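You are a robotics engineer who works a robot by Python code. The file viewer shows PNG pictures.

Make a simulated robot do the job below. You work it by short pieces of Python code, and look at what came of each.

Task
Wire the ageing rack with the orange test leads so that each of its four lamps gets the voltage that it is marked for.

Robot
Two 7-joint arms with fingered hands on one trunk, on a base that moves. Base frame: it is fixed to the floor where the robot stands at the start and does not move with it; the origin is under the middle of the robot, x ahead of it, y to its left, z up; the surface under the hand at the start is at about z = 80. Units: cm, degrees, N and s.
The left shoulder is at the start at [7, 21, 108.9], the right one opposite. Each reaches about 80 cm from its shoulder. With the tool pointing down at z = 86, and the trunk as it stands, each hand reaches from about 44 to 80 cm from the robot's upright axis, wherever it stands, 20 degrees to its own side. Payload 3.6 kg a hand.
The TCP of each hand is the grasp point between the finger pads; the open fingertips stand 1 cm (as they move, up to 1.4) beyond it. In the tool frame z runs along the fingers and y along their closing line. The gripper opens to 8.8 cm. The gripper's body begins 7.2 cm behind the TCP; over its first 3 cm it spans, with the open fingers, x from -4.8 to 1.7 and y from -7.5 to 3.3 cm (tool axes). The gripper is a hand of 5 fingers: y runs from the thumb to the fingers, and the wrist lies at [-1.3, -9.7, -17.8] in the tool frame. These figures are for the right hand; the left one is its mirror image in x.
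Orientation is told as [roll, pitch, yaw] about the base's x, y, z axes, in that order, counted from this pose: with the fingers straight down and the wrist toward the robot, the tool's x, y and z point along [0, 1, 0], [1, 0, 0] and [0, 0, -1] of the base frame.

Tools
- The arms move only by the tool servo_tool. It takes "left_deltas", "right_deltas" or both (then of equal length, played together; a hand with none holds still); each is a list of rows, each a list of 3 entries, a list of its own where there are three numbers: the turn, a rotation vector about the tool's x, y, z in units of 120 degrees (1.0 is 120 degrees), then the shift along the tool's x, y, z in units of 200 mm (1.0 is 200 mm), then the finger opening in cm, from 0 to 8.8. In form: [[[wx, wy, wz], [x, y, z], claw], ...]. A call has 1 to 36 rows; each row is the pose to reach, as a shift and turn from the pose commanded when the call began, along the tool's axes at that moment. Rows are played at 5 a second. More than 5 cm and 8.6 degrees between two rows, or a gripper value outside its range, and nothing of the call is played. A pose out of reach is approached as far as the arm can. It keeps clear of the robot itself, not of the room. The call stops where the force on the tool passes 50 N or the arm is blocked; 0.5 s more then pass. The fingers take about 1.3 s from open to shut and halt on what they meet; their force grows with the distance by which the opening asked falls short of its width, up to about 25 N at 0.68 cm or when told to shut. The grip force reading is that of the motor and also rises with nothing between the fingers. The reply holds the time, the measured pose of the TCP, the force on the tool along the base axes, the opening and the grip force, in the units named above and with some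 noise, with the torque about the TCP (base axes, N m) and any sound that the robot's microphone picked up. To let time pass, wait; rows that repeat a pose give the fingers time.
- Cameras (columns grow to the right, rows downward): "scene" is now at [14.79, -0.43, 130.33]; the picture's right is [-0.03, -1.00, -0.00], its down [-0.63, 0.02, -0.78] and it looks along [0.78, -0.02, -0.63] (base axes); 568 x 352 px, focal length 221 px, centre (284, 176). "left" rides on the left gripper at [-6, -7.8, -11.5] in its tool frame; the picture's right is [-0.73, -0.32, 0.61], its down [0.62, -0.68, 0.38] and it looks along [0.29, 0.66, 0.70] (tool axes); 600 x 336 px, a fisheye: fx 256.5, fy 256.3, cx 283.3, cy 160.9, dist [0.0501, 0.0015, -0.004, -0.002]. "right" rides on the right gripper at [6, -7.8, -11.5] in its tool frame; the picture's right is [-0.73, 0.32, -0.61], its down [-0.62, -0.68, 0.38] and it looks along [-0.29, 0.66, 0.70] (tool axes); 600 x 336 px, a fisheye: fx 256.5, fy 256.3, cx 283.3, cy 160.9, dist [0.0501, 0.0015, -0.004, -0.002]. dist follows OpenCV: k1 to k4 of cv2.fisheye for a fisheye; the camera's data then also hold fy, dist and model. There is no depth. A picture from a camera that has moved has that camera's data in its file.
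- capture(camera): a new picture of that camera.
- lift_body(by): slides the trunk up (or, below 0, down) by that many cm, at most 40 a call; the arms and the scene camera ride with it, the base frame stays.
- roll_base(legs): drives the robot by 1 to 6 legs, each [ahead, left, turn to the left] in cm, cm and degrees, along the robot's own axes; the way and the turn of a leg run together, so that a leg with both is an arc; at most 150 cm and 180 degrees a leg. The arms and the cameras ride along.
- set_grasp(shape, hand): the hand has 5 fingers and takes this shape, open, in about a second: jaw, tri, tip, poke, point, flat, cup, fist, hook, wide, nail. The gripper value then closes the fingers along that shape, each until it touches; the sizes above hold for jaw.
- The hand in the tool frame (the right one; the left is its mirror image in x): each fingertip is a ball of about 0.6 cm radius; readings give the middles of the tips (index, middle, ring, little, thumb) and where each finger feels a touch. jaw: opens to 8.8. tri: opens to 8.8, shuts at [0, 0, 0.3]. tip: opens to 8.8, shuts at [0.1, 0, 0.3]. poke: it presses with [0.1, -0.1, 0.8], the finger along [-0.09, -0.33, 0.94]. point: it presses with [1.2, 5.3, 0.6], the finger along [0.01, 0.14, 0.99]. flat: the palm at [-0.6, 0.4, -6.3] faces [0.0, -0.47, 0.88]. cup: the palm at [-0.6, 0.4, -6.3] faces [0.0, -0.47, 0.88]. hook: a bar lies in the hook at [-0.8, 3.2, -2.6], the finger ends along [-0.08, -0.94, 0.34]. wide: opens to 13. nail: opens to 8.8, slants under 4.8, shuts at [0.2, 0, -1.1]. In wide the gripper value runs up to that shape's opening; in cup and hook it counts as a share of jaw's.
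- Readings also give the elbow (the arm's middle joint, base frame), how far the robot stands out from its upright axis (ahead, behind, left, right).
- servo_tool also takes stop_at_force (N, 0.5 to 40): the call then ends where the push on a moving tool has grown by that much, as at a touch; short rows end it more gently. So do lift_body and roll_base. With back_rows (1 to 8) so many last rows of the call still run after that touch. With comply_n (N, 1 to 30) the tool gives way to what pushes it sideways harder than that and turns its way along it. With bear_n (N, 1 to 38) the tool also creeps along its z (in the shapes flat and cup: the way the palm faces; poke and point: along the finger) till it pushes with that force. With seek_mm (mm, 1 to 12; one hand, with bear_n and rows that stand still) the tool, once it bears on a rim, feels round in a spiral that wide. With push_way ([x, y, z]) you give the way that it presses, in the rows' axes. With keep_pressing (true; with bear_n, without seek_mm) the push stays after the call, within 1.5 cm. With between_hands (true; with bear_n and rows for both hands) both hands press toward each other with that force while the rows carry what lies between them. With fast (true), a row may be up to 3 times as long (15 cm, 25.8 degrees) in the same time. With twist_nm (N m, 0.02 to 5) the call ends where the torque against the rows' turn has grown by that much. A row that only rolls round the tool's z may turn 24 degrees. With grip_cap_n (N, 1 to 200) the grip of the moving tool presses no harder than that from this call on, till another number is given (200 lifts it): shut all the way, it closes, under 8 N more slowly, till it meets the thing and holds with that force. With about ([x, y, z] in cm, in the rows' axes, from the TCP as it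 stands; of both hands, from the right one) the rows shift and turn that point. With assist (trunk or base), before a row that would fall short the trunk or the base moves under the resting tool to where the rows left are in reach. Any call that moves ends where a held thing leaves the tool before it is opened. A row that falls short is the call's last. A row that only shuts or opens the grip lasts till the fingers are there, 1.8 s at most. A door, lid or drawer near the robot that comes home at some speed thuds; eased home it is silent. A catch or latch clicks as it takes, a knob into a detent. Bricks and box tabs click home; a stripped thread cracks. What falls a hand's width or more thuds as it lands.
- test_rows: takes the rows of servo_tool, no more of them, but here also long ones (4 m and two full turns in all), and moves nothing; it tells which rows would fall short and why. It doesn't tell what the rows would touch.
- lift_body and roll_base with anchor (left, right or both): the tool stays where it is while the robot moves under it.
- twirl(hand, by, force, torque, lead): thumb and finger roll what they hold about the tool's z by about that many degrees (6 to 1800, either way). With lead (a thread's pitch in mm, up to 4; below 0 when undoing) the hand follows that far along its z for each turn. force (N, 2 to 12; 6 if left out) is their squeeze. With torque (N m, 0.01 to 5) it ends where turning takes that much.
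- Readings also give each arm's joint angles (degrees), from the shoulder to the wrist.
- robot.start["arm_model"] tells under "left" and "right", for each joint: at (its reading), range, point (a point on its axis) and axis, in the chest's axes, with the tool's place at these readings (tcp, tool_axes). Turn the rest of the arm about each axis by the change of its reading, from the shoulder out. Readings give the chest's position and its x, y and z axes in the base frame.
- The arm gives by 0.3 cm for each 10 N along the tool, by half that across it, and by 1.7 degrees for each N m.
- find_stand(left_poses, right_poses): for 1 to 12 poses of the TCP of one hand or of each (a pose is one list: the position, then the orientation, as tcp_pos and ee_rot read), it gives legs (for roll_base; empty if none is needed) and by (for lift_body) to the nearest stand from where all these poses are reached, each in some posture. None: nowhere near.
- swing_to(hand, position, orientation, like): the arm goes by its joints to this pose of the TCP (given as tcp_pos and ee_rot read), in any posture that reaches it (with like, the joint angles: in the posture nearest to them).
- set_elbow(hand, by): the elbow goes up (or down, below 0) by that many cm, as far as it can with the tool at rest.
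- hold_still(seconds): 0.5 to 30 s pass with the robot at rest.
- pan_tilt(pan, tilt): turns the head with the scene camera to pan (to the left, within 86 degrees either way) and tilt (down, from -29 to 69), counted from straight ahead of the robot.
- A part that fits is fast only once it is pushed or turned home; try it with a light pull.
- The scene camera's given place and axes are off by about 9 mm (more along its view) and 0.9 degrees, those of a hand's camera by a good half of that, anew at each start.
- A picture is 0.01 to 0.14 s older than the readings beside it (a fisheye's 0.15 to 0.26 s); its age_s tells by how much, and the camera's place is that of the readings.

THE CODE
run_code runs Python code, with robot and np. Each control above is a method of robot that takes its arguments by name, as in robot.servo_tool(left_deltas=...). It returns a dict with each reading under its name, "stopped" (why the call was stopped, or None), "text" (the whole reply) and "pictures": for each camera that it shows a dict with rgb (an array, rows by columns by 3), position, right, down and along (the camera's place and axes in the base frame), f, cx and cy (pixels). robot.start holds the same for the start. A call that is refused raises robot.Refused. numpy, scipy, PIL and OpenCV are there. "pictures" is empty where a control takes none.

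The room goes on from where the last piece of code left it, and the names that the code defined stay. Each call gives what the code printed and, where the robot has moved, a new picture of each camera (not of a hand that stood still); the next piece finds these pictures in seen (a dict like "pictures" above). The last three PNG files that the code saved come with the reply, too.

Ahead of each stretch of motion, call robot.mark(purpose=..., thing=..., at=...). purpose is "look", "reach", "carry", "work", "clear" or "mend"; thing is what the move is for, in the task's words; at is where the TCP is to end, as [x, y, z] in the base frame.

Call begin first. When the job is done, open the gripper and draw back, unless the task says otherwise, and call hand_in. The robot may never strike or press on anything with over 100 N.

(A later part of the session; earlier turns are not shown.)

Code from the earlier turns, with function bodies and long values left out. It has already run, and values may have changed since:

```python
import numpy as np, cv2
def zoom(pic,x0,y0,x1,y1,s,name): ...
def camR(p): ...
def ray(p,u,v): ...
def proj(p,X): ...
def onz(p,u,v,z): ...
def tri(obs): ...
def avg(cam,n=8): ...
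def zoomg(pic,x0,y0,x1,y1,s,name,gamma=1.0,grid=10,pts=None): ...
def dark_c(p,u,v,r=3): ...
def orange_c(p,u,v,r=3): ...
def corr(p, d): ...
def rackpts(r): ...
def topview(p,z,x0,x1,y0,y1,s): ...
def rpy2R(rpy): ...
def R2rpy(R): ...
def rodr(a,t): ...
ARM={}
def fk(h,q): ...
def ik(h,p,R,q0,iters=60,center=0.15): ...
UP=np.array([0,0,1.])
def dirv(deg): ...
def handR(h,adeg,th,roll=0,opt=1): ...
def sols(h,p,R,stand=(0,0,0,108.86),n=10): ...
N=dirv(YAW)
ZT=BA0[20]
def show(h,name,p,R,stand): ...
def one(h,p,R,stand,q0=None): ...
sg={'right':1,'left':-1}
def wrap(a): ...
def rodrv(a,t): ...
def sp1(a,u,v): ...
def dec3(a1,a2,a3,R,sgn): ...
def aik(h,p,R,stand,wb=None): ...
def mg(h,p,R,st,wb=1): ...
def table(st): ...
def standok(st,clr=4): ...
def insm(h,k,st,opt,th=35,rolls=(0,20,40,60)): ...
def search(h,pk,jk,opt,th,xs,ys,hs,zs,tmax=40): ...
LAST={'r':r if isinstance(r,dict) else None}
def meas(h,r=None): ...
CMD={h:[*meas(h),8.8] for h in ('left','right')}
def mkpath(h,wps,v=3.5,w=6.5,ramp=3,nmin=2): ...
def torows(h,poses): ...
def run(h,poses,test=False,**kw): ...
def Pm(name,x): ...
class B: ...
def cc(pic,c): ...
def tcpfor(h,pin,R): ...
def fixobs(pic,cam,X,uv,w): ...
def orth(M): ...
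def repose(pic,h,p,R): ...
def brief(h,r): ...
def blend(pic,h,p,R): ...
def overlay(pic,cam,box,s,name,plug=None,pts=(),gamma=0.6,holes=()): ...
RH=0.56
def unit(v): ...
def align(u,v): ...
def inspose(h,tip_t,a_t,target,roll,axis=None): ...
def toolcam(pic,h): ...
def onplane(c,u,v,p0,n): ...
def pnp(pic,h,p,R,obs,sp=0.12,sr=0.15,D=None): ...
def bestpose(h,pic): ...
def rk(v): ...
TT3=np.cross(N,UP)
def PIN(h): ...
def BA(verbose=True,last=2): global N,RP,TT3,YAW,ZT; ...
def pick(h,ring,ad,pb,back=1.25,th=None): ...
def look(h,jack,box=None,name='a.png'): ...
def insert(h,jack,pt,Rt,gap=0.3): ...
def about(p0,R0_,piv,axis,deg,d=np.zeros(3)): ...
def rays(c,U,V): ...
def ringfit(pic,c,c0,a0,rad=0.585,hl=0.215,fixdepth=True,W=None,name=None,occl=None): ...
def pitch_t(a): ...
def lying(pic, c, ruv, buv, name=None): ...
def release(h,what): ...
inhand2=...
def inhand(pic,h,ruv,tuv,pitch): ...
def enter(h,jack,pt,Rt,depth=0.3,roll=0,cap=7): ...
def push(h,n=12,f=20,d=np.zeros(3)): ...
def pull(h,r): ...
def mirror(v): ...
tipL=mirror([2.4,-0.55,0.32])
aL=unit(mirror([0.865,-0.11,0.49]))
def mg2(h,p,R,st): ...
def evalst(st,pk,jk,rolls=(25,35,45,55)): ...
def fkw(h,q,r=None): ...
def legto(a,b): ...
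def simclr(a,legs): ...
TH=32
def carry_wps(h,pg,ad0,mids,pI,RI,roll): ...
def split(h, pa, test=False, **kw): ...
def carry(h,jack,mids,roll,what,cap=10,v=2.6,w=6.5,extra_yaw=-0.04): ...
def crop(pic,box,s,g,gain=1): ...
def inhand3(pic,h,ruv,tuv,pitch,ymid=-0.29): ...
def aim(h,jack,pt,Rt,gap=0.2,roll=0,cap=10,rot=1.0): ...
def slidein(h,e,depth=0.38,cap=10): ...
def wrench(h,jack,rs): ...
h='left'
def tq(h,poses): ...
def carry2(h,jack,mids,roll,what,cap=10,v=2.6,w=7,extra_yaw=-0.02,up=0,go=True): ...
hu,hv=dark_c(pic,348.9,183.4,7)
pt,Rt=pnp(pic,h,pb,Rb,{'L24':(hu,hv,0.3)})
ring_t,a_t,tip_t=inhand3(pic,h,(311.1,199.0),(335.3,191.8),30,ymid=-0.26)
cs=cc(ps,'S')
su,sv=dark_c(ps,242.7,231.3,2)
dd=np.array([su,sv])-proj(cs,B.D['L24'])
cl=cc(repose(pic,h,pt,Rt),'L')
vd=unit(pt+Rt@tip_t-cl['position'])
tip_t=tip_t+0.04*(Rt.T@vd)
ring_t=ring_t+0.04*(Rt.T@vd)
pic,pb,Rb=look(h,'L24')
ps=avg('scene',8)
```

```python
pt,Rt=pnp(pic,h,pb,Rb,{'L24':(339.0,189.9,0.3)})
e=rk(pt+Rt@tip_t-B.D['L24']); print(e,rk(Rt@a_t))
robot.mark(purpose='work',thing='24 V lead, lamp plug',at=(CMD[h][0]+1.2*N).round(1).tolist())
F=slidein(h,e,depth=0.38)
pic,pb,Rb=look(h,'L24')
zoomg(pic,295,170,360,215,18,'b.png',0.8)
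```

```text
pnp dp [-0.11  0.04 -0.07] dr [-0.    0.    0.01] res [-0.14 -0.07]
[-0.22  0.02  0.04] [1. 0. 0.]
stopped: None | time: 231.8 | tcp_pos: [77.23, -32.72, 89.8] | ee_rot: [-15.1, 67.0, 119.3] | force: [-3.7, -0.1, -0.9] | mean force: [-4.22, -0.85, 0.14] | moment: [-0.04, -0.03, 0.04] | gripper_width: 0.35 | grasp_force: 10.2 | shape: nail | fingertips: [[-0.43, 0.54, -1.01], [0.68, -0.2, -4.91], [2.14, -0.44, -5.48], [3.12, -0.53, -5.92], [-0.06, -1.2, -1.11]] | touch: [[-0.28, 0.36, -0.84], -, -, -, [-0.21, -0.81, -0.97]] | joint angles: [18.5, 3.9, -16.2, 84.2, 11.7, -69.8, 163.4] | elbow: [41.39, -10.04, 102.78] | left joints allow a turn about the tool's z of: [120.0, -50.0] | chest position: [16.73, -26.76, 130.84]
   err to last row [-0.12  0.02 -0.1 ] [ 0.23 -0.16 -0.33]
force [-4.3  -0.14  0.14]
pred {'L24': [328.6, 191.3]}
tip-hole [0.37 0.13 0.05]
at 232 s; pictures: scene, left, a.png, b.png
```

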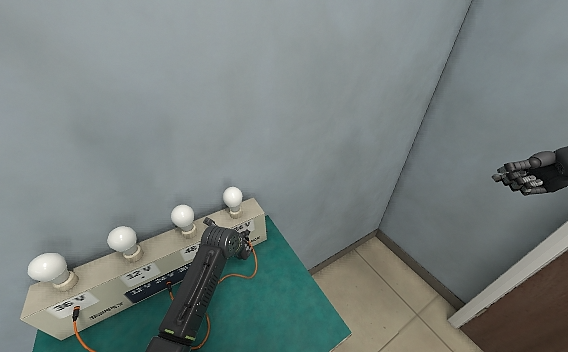

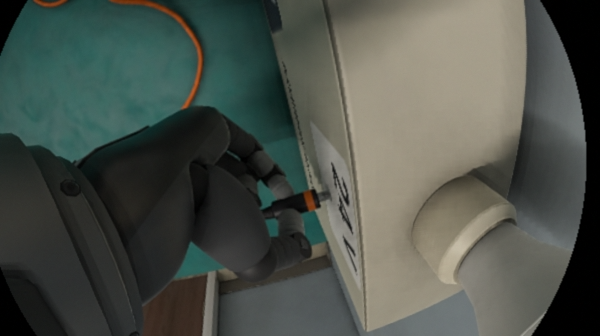

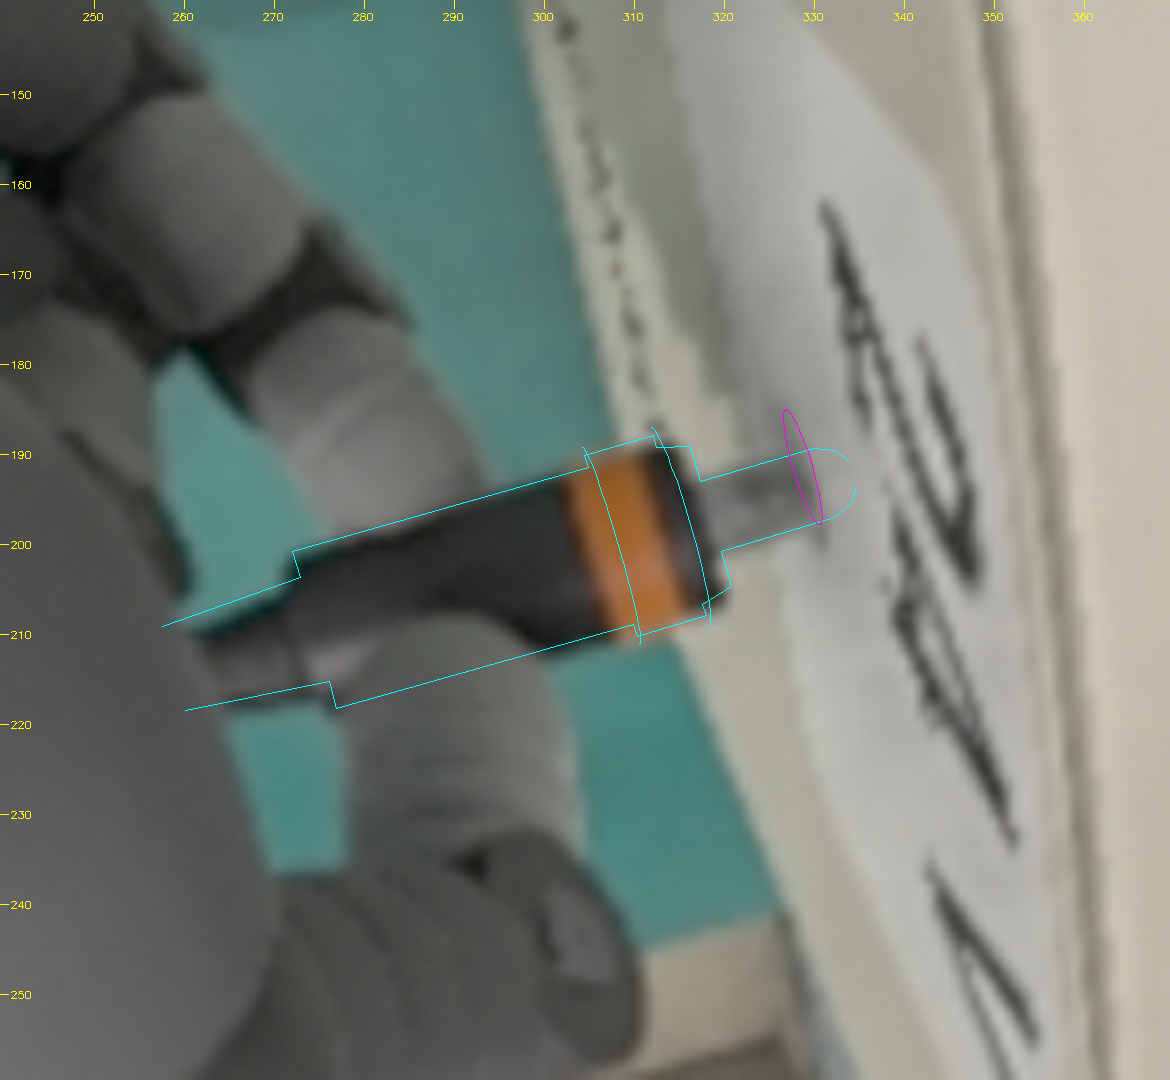

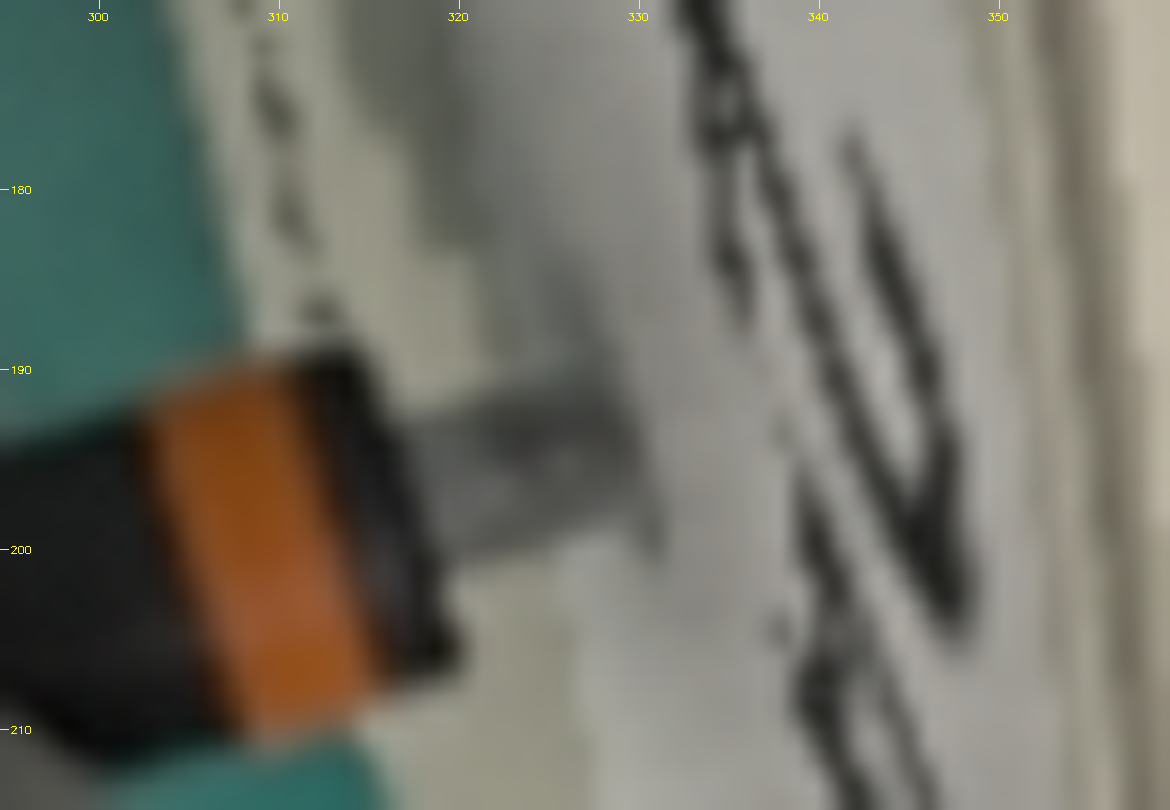

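```python
r=push(h,n=9,f=18)
print('snap' in r['text']); wrench(h,'L24',[r])
if 'snap' in r['text']: pull(h,r)
pic=avg(h,4); pb,Rb=bestpose(h,pic)
c=cc(repose(pic,h,pb,Rb),'L')
overlay(pic,c,(240,150,350,250),10,'a.png',(B.D['L24']-0.42*N,N),holes=[B.D['L24']])
for i in (0,4): print(rk(pb+Rb@np.array(LAST['r']['left_fingertips'][i])-B.D['L24']))
```

```text
stopped: None | time: 234.0 | tcp_pos: [77.89, -32.63, 89.78] | ee_rot: [-14.6, 67.0, 119.9] | force: [-14.3, -4.3, -0.9] | mean force: [-10.38, -3.0, -0.09] | moment: [0.0, -0.05, 0.09] | gripper_width: 0.28 | grasp_force: 25.2 | shape: nail | fingertips: [[-0.27, 0.55, -1.0], [0.68, -0.2, -4.91], [2.12, -0.31, -5.46], [3.12, -0.53, -5.92], [0.18, -0.96, -1.26]] | touch: [[-0.17, 0.41, -0.97], -, -, -, [0.02, -0.69, -0.92]] | joint angles: [19.7, 3.9, -15.7, 82.4, 12.4, -69.3, 162.7] | elbow: [41.87, -10.43, 102.98] | left joints allow a turn about the tool's z of: [110.0, -50.0] | chest position: [16.56, -26.72, 130.82]
   err to last row [ 0.54  0.11 -0.12] [ 0.13  0.01 -0.19]
went [ 0.66  0.06 -0.02] force [-14.9    0.91  -0.9 ]
False
F [-10.79   0.54  -0.09] M at mouth (about in,right,up) [-1.4 -0.8  1.3] Ncm
[-1.81 -0.31 -0.64]
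[-2.15  0.28  0.81]
at 234 s; pictures: scene, left, a.png
```

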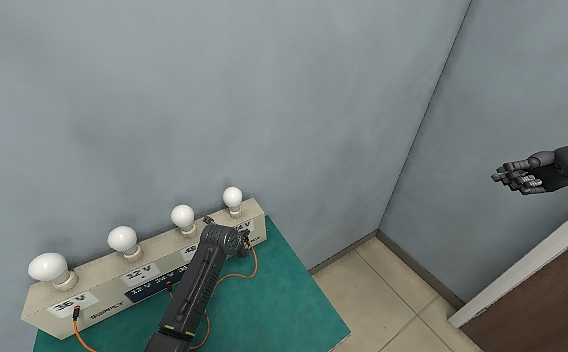

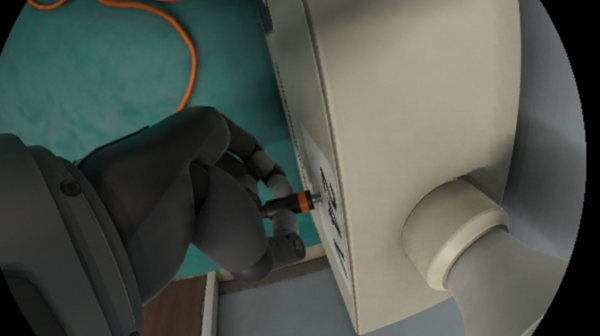

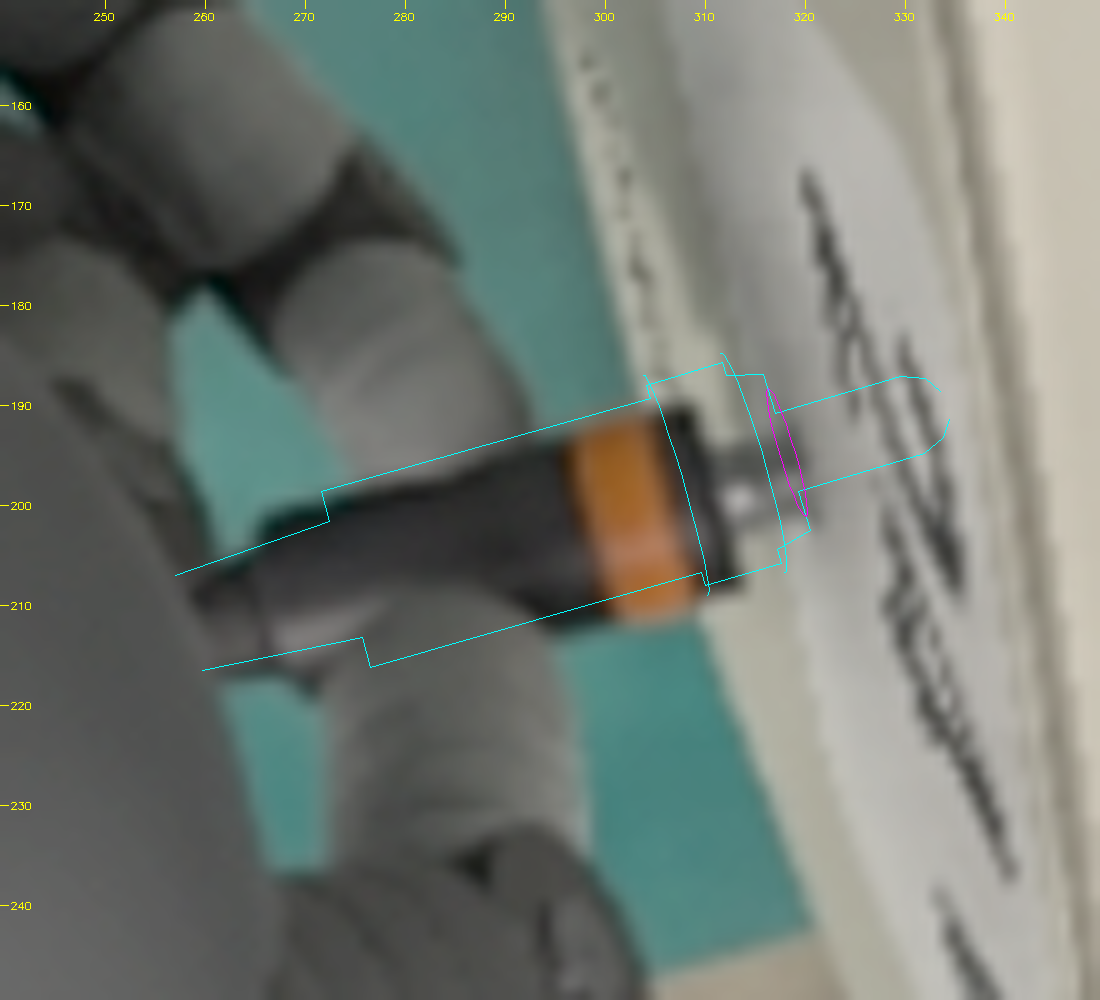

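```python
r=push(h,n=8,f=22,d=0.09*TT3+0.07*UP)
print('snap' in r['text']); wrench(h,'L24',[r])
if 'snap' in r['text']: pull(h,r)
pic=avg(h,4); pb,Rb=bestpose(h,pic)
c=cc(repose(pic,h,pb,Rb),'L')
overlay(pic,c,(240,150,350,250),10,'a.png',(B.D['L24']-0.42*N,N),holes=[B.D['L24']])
for i in (0,4): print(rk(pb+Rb@np.array(LAST['r']['left_fingertips'][i])-B.D['L24']))
```

```text
stopped: None | time: 235.9 | tcp_pos: [78.14, -32.67, 89.84] | ee_rot: [-14.6, 66.9, 119.8] | force: [-19.4, -4.3, -1.5] | mean force: [-17.73, -3.7, -1.57] | moment: [-0.01, -0.09, 0.14] | gripper_width: 0.31 | grasp_force: 24.4 | shape: nail | fingertips: [[-0.33, 0.65, -1.01], [0.68, -0.2, -4.91], [2.12, -0.31, -5.46], [3.12, -0.53, -5.92], [0.44, -0.89, -1.3]] | touch: [[-0.16, 0.45, -0.91], -, -, -, [0.2, -0.6, -1.11]] | joint angles: [20.3, 3.9, -15.5, 81.3, 12.7, -69.1, 162.3] | elbow: [42.26, -10.35, 103.43] | left joints allow a turn about the tool's z of: [110.0, -50.0] | chest position: [16.52, -26.71, 130.72]
   err to last row [ 0.23  0.05 -0.01] [ 0.09  0.05 -0.1 ]
went [0.23 0.1  0.06] force [-19.87  -0.26  -1.5 ]
False
F [-18.11  -0.46  -1.57] M at mouth (about in,right,up) [-1.4  1.8 -2.6] Ncm
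[-1.53 -0.26 -0.68]
[-2.17  0.48  0.77]
at 236 s; pictures: scene, left, a.png
```

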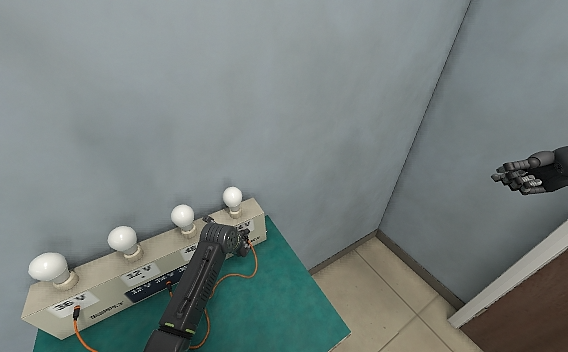

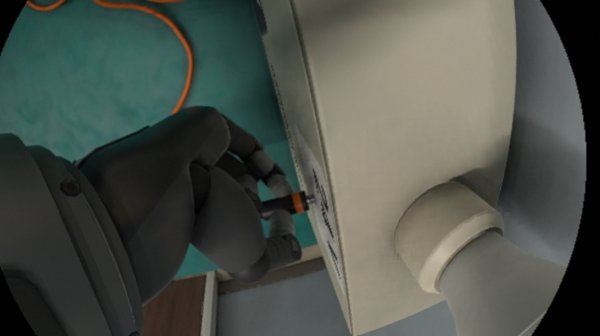

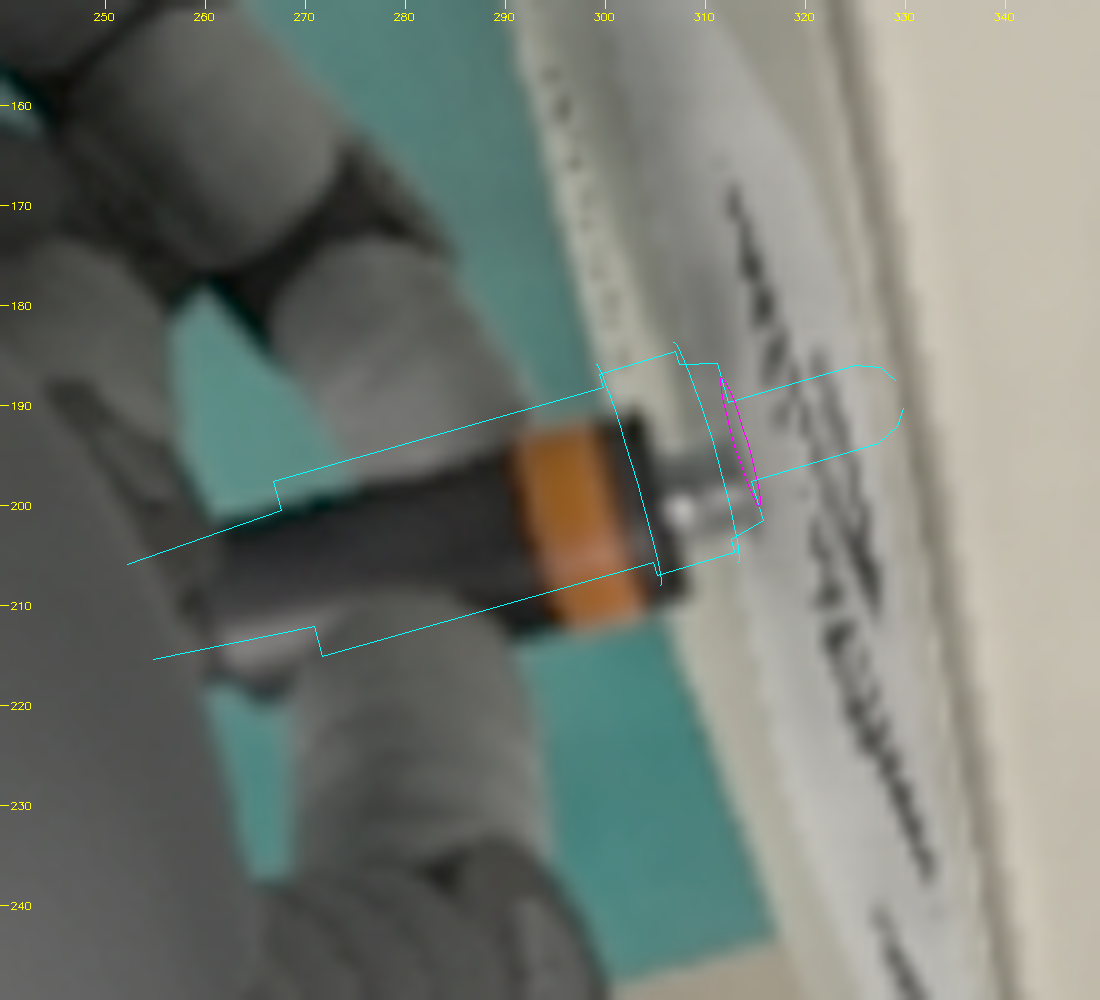

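```python
def axisfit(h,jack,depth=0.47,name='a.png'):
    pic=avg(h,6); pb,Rb=bestpose(h,pic); c=cc(repose(pic,h,pb,Rb),h[0].upper())
    g=B.D[jack]-(1.42-depth)*N; u,v=orange_c(pic,*proj(c,g),8)
    vd=unit(g-c['position']); c0=onplane(c,u,v,g,vd)
    cen,a,inf=ringfit(pic,c,c0,N.copy(),rad=0.565)
    e1=unit(vd-N*(vd@N)); e2=np.cross(N,e1)
    print('axis',rk(a),'toward cam %.1f deg, across %.1f deg'%(np.degrees(-a@e1),np.degrees(a@e2)),'e2',rk(e2),inf,'ring',rk(cen-B.D[jack]))
    overlay(pic,c,(255,165,345,235),12,name,(cen,N),holes=[B.D[jack]])
    for i in (0,4): print('tip',rk(pb+Rb@np.array(LAST['r'][h+'_fingertips'][i])-B.D[jack]))
    return a
a=axisfit(h,'L24',name='b.png')
p0,R0_,_=CMD[h]
d=-0.85*N+0.25*UP-0.06*TT3
r=run(h,[(p0+0.4*d,R0_,0),(p0+0.7*d,R0_,0)],grip_cap_n=25) if False else None
r=run(h,[(p0+d*u,R0_,0) for u in (0.4,0.75,1,1,1,1)],grip_cap_n=8)
wrench(h,'L24',[r])
a=axisfit(h,'L24')
```

```text
axis [ 1.   -0.05  0.08] toward cam 5.2 deg, across -0.2 deg e2 [ 0.   -0.82 -0.58] {'r': np.float64(0.513), 'hl': np.float64(0.21), 'blur': np.float64(1.23), 'rms': 3.4} ring [-0.96  0.15  0.11]
tip [-1.53 -0.26 -0.68]
tip [-2.17  0.48  0.77]
stopped: None | time: 237.3 | tcp_pos: [78.11, -32.62, 90.06] | ee_rot: [-13.9, 67.1, 120.6] | force: [-4.2, 0.0, 0.1] | mean force: [-4.95, 0.0, -1.3] | moment: [0.02, -0.01, 0.06] | gripper_width: 0.36 | grasp_force: 8.1 | shape: nail | fingertips: [[-0.33, 0.65, -1.01], [0.68, -0.2, -4.91], [2.12, -0.31, -5.46], [3.12, -0.53, -5.92], [0.25, -1.06, -1.22]] | touch: [[-0.2, 0.36, -0.87], -, -, -, [0.03, -0.7, -1.1]] | joint angles: [19.6, 3.7, -15.4, 83.0, 12.4, -70.0, 162.7] | elbow: [41.92, -10.31, 102.84] | left joints allow a turn about the tool's z of: [120.0, -50.0] | chest position: [16.77, -26.58, 130.79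]
   err to last row [ 0.81  0.19 -0.03] [-0.31  0.14  0.16]
F [-4.82 -1.13 -1.3 ] M at mouth (about in,right,up) [3.1 1.8 0.6] Ncm
axis [ 1.   -0.09  0.02] toward cam 3.7 deg, across 3.4 deg e2 [-0.   -0.82 -0.58] {'r': np.float64(0.509), 'hl': np.float64(0.21), 'blur': np.float64(1.25), 'rms': 3.4} ring [-1.03  0.23  0.16]
tip [-1.85 -0.34 -0.48]
tip [-2.26  0.42  1.12]
at 237 s; pictures: scene, b.png, a.png
```

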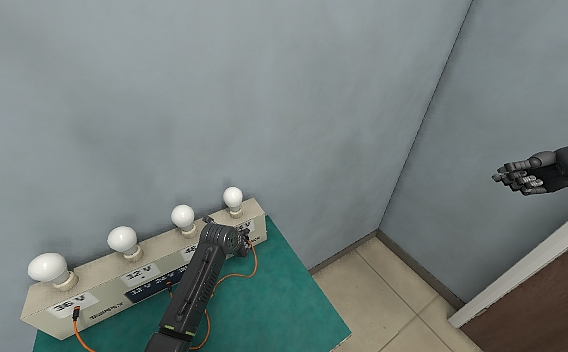

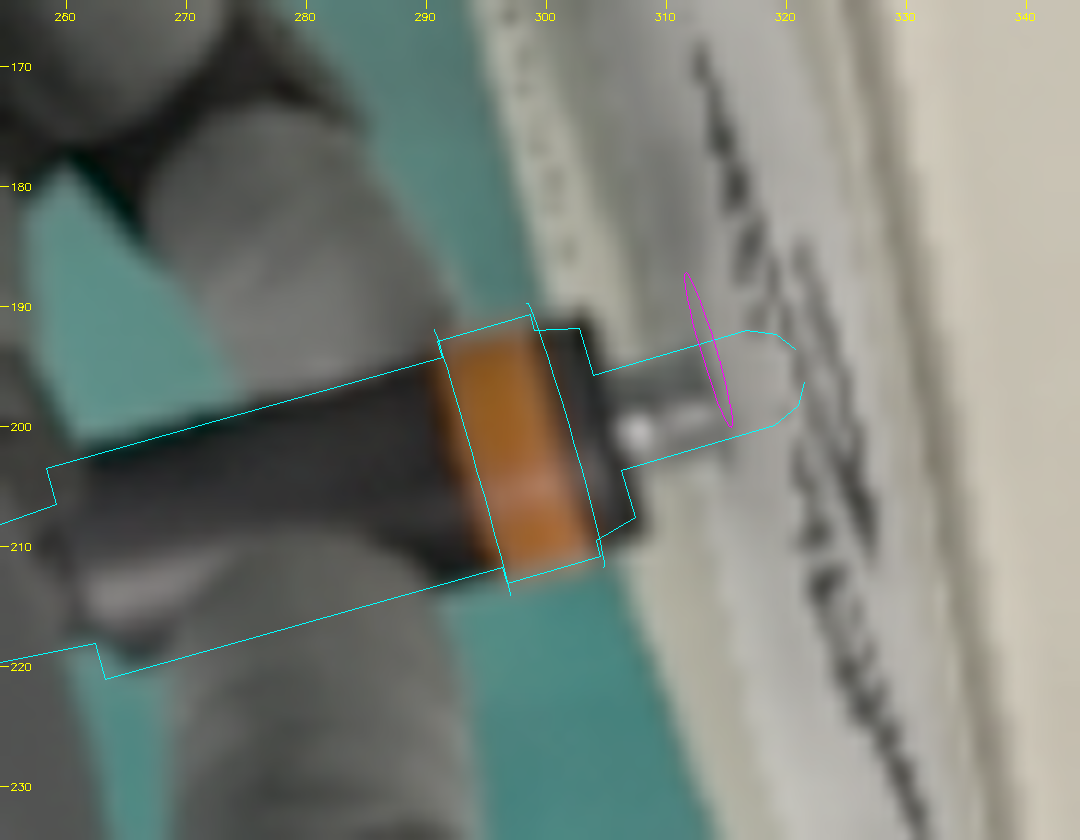

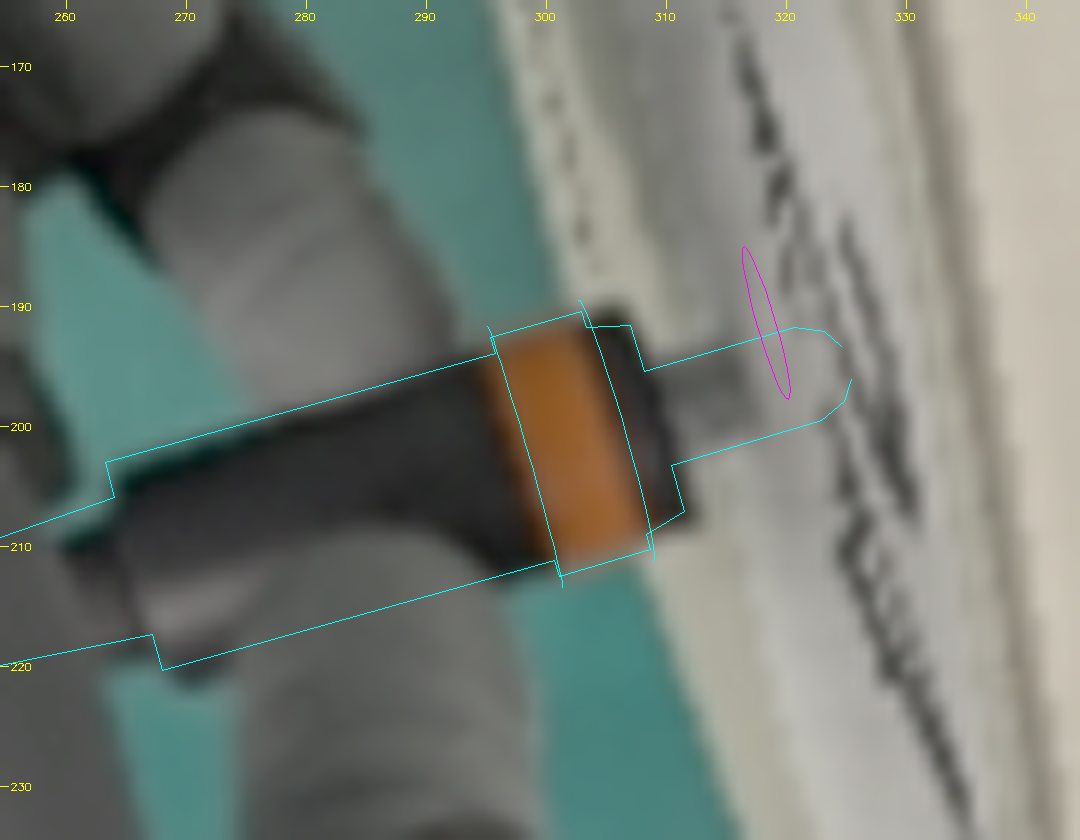

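```python
r=push(h,n=9,f=19,d=-0.08*TT3+0.07*UP)
print('snap' in r['text']); wrench(h,'L24',[r])
if 'snap' in r['text']: pull(h,r)
a=axisfit(h,'L24',depth=0.8)
```

```text
stopped: None | time: 239.4 | tcp_pos: [78.54, -32.46, 90.13] | ee_rot: [-13.1, 67.0, 121.3] | force: [-16.1, -3.0, -4.4] | mean force: [-11.51, -2.09, -3.44] | moment: [-0.03, 0.0, 0.14] | gripper_width: 0.24 | grasp_force: 25.4 | shape: nail | fingertips: [[-0.33, 0.65, -1.01], [0.68, -0.2, -4.91], [2.07, -0.41, -5.51], [3.12, -0.53, -5.92], [0.43, -1.08, -1.34]] | touch: [[-0.21, 0.42, -0.87], -, -, -, [0.17, -0.6, -1.03]] | joint angles: [20.9, 3.9, -14.7, 81.1, 13.4, -69.7, 161.7] | elbow: [42.64, -10.81, 103.01] | left joints allow a turn about the tool's z of: [110.0, -50.0] | chest position: [16.52, -26.67, 130.74] | heard: snap
   err to last row [ 1.26  0.27 -0.03] [-0.38  0.45  0.12]
went [ 0.46 -0.06  0.07] force [-16.36  -0.77  -4.4 ]
True
F [-11.68  -0.6   -3.44] M at mouth (about in,right,up) [-0.2 -0.2  4.5] Ncm
stopped: None | time: 240.4 | tcp_pos: [78.45, -32.59, 90.09] | ee_rot: [-13.6, 67.2, 121.0] | force: [-0.7, -1.6, -3.5] | mean force: [-1.7, -0.58, -3.01] | moment: [0.02, 0.07, -0.02] | gripper_width: 0.18 | grasp_force: 24.6 | shape: nail | fingertips: [[-0.33, 0.65, -1.01], [0.68, -0.2, -4.91], [2.07, -0.41, -5.51], [3.12, -0.53, -5.92], [0.2, -0.94, -1.19]] | touch: [[-0.26, 0.38, -0.78], -, -, -, [0.07, -0.72, -1.06]] | joint angles: [20.0, 3.7, -14.8, 82.6, 12.7, -70.1, 162.0] | elbow: [41.92, -10.54, 103.1] | left joints allow a turn about the tool's z of: [120.0, -50.0] | chest position: [16.87, -26.69, 130.7]
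   err to last row [ 0.84  0.09 -0.04] [-0.07 -0.27  0.16]
pull 0.9561555062188873 [-1.79  0.17 -3.01]
axis [ 1.   -0.07  0.05] toward cam 4.5 deg, across 1.9 deg e2 [-0.   -0.82 -0.58] {'r': np.float64(0.536), 'hl': np.float64(0.208), 'blur': np.float64(1.32), 'rms': 3.3} ring [-0.78  0.25  0.17]
tip [-1.5  -0.33 -0.41]
tip [-1.86  0.38  1.08]
at 240 s; pictures: scene, left, a.png
```

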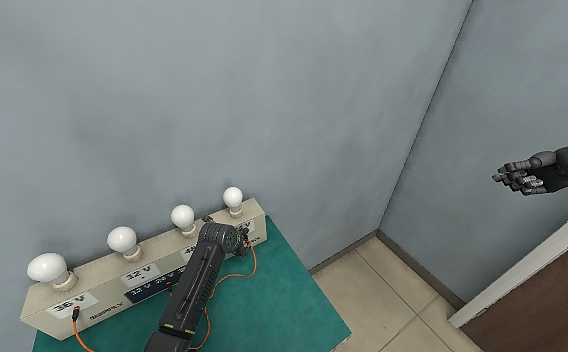

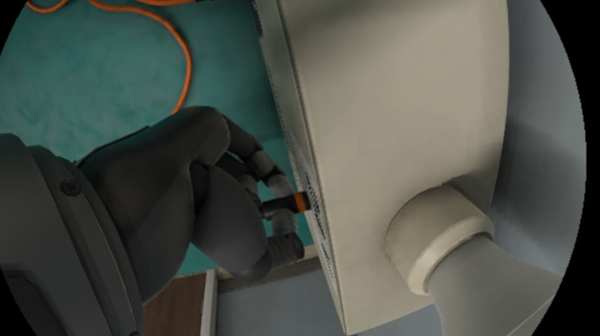

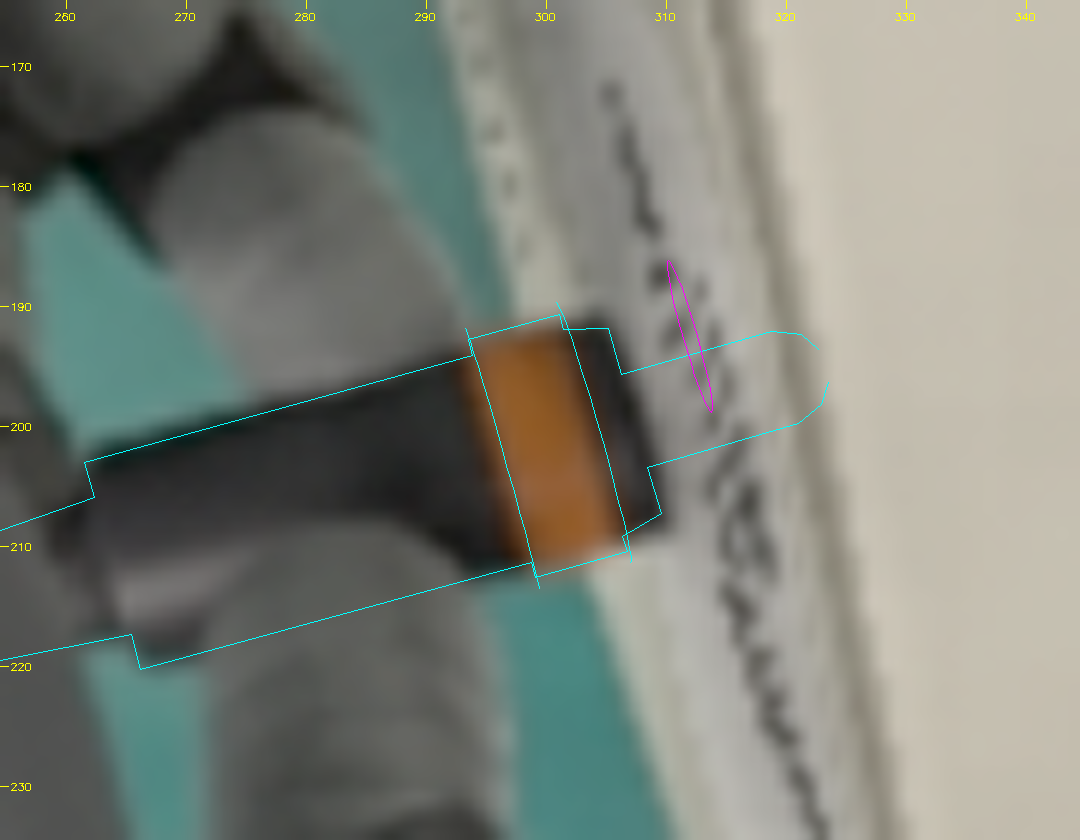

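```python
p0,R0_,_=CMD[h]
d=-0.3*N-0.1*UP
r=run(h,[(p0+d*u,R0_,0) for u in (0.5,1,1,1)])
F=rk(np.array(r.get('left_mean force',r['left_force']))); print('pull',F)
if F[0]>1.5:
    p0,R0_,_=CMD[h]; CMD[h][0]=p0
    release(h,'24 V lead, lamp plug')
a=axisfit(h,'L24',depth=1.0)
ps=avg('scene',8); zoomg(ps,0,200,360,352,3.5,'b.png',0.7)
```

```text
stopped: None | time: 241.3 | tcp_pos: [78.29, -32.41, 89.98] | ee_rot: [-13.8, 67.3, 120.8] | force: [5.8, 0.8, 0.6] | mean force: [5.14, 1.24, -0.07] | moment: [-0.02, 0.05, -0.06] | gripper_width: 0.11 | grasp_force: 24.6 | shape: nail | fingertips: [[-0.28, 0.64, -0.99], [0.68, -0.2, -4.91], [2.07, -0.41, -5.51], [3.12, -0.53, -5.92], [0.08, -1.06, -1.24]] | touch: [[-0.29, 0.27, -0.81], -, -, -, [-0.02, -0.65, -0.87]] | joint angles: [19.6, 3.6, -14.9, 83.0, 12.4, -70.0, 162.1] | elbow: [41.77, -10.41, 102.66] | left joints allow a turn about the tool's z of: [120.0, -50.0] | chest position: [16.99, -26.54, 130.76]
   err to last row [ 0.97  0.34 -0.05] [-0.12 -0.39  0.15]
pull [ 5.29 -0.03 -0.07]
stopped: None | time: 242.6 | tcp_pos: [78.09, -32.4, 89.95] | ee_rot: [-13.8, 67.1, 120.7] | force: [0.8, -0.9, 0.1] | mean force: [0.32, 0.32, 0.17] | moment: [-0.01, 0.03, -0.04] | gripper_width: 2.55 | grasp_force: 0.0 | shape: nail | fingertips: [[-0.17, 1.75, -1.07], [0.68, -0.3, -4.06], [2.09, -0.62, -4.67], [3.09, -0.69, -5.29], [-0.22, -1.95, -1.07]] | joint angles: [19.4, 3.6, -14.9, 83.2, 12.3, -70.1, 162.2] | elbow: [41.88, -10.35, 102.85] | left joints allow a turn about the tool's z of: [120.0, -50.0] | chest position: [16.74, -26.58, 130.81]
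   err to last row [ 0.68  0.32 -0.08] [ 0.05 -0.29  0.04]
axis [ 0.99 -0.11  0.09] toward cam 8.1 deg, across 2.2 deg e2 [-0.   -0.81 -0.59] {'r': np.float64(0.599), 'hl': np.float64(0.202), 'blur': np.float64(1.37), 'rms': 3.1} ring [-0.41  0.05  0.03]
tip [-1.82 -0.9  -1.59]
tip [-1.35  0.45  1.82]
at 243 s; pictures: scene, left, a.png, b.png
```

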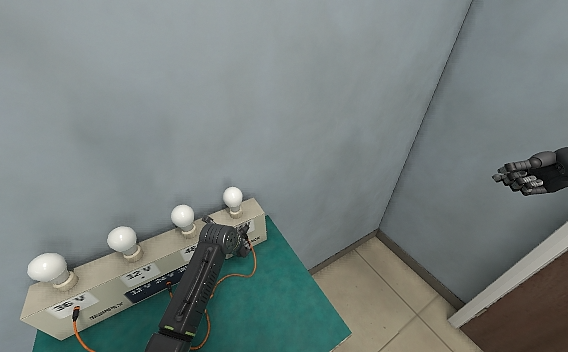

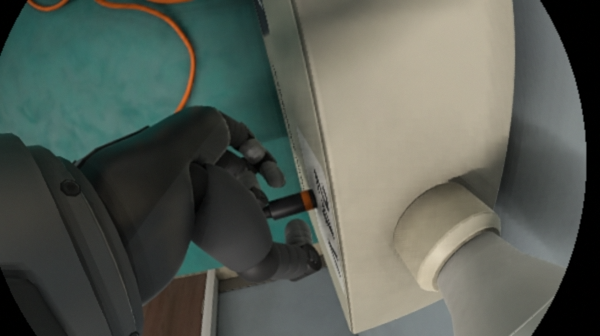

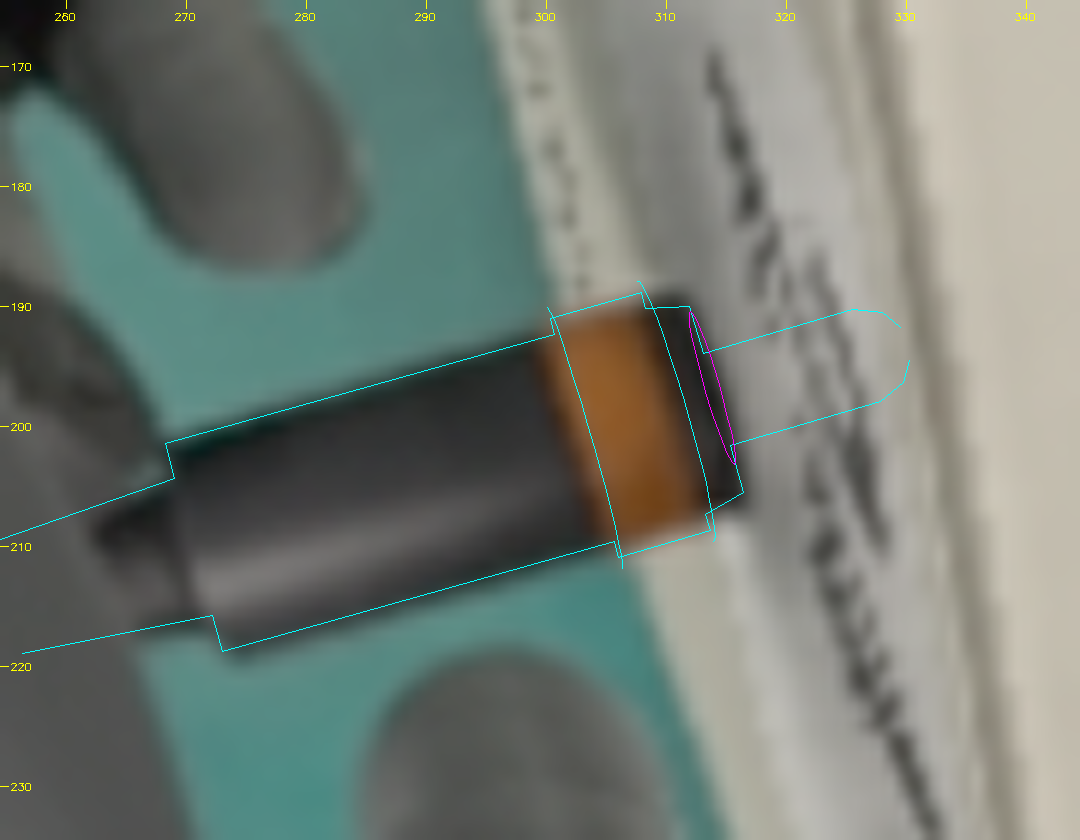

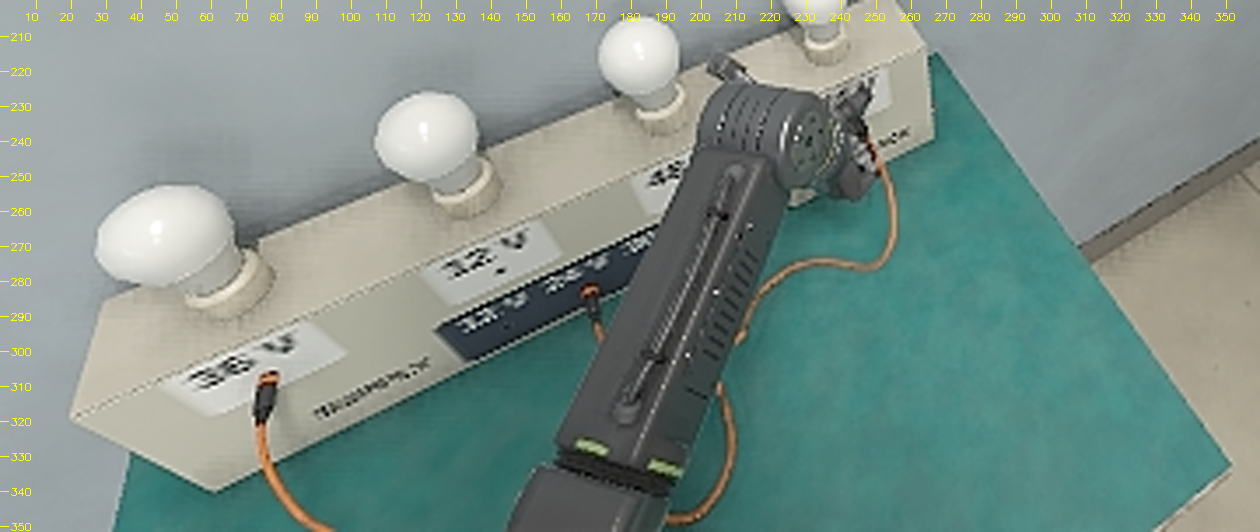

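```python
r=LAST['r']; cp=np.array(ps['position']); print(cp)
ch=np.array(r['chest position']); Rb0=rodr(UP,np.radians(-15.9)); S=ch+Rb0@ARM['left']['S']; E=np.array(r['left_elbow']); print(S,E)
def segd(a,b,c,d):
    t=np.linspace(0,1,80); P=a+np.outer(t,b-a); Q=c+np.outer(t,d-c); return np.linalg.norm(P[:,None]-Q[None],axis=2).min()
for k,p_ in dict(A2=(43.9,5.5,80.6),A1=(39.9,11.3,80.6),mid=(55,12,80.6)).items():
    p_=np.array(p_); d=Rb0.T@(p_-cp); print(k,'dist to upper arm',segd(cp,p_,S,E).round(1),'pan',np.degrees(np.arctan2(d[1],d[0])).round(),'tilt',np.degrees(np.arctan2(-d[2],np.hypot(*d[:2]))).round())
print([k for k in B.D.keys()])
```

```text
[ 30.8  -30.96 152.18]
[ 29.07  -8.11 130.82] [ 41.88 -10.35 102.85]
A2 dist to upper arm 0.2 pan 86.0 tilt 62.0
A1 dist to upper arm 0.5 pan 94.0 tilt 59.0
mid dist to upper arm 6.5 pan 77.0 tilt 55.0
['L36', 'L12', 'L48', 'L24', 'S12', 'S24', 'S36', 'S48', 'TL', 'TR', 'BL', 'BR', 'A1', 'A2', 'B1', 'B2', 'C1', 'C2', 'D1', 'D2']
at 243 s; pictures: none, as the robot has not moved
```

```python
print(B.D['A1'],B.D['A2'])
p0,R0_,_=CMD[h]
rA2=np.r_[B.D['A2'][:2],ZT+RH]; adA2=-145
Rg=handR(h,adA2,TH); gp=tcpfor(h,np.r_[(rA2-1.45*dirv(adA2))[:2],ZT+0.5],Rg); hov=gp+[0,0,3.0]
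w1=[(p0-1.8*N-2.6*TT3+1.0*UP,R0_,2.4),(np.array([68,-30.5,95.]),handR(h,-8,38,62*sg[h]),2.4),(np.array([58,-19,94.]),handR(h,-55,40,35*sg[h]),2.4),(np.array([50,-4,90.]),handR(h,-105,36,10*sg[h]),2.4),(hov+[0.2,-0.4,2.0],handR(h,adA2+8,TH),2.4),(hov,Rg,2.4)]
pa1=mkpath(h,w1,v=3.6,w=7.5,ramp=3); print(len(pa1),tq(h,pa1))
for roll in (10,20,30,45):
    pI,RI=inspose(h,tipL,aL,B.D['S12']-0.8*N,roll)
    w2=[(gp,Rg,2.3),(np.array([49,4,85.]),handR(h,-105,TH,0.2*roll*sg[h]),0),(np.array([56,1,86.]),handR(h,-55,TH,0.6*roll*sg[h]),0),(np.array([63,-1,85.]),handR(h,-10,TH,roll*sg[h]),0),(pI-3*N,RI,0),(pI,RI,0),(pI+2.3*N,RI,0)]
    print(roll,tq(h,pa1[::1]+w2) if len(pa1)+len(w2)<=36 else tq(h,pa1[1::2]+w2))
```

```text
[39.97 11.6  80.61] [44.03  5.69 80.61]
26 every row is in reach
10 every row is in reach
20 every row is in reach
30 every row is in reach
45 every row is in reach
at 243 s; pictures: scene
```

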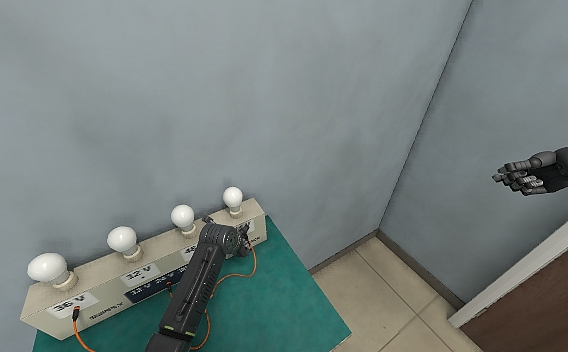

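```python
robot.mark(purpose='reach',thing='12 V lead, supply plug',at=gp.round(1).tolist())
r=run(h,pa1+pa1[-1:])
pic=avg('left',5); pb,Rb=bestpose('left',pic); c=cc(repose(pic,h,pb,Rb),'L')
print(proj(c,rA2),proj(c,B.D['A1']))
overlay(pic,c,(250,180,370,270),9,'a.png',(rA2,dirv(adA2)))
ps=avg('scene',5); zoomg(ps,40,200,330,352,4,'b.png',0.7)
```

```text
stopped: None | time: 249.2 | tcp_pos: [45.21, 5.76, 82.38] | ee_rot: [-31.7, -0.1, -54.8] | force: [-0.4, 0.5, -0.1] | moment: [0.02, 0.03, -0.01] | gripper_width: 2.5 | grasp_force: 0.0 | shape: nail | fingertips: [[-0.17, 1.75, -1.07], [0.68, -0.3, -4.06], [2.1, -0.59, -4.58], [2.96, -0.6, -5.18], [-0.26, -1.81, -1.24]] | joint angles: [-43.4, 49.7, 13.4, 85.8, 112.0, -66.0, -70.6] | elbow: [24.94, 18.01, 114.71] | left joints allow a turn about the tool's z of: [40.0, -40.0] | chest position: [16.77, -26.53, 130.89]
   err to last row [ 0.25 -0.46 -0.09] [ 0.09 -0.3   0.2 ]
[313.87 221.59] [363.91 329.63]
at 249 s; pictures: scene, left, a.png, b.png
```

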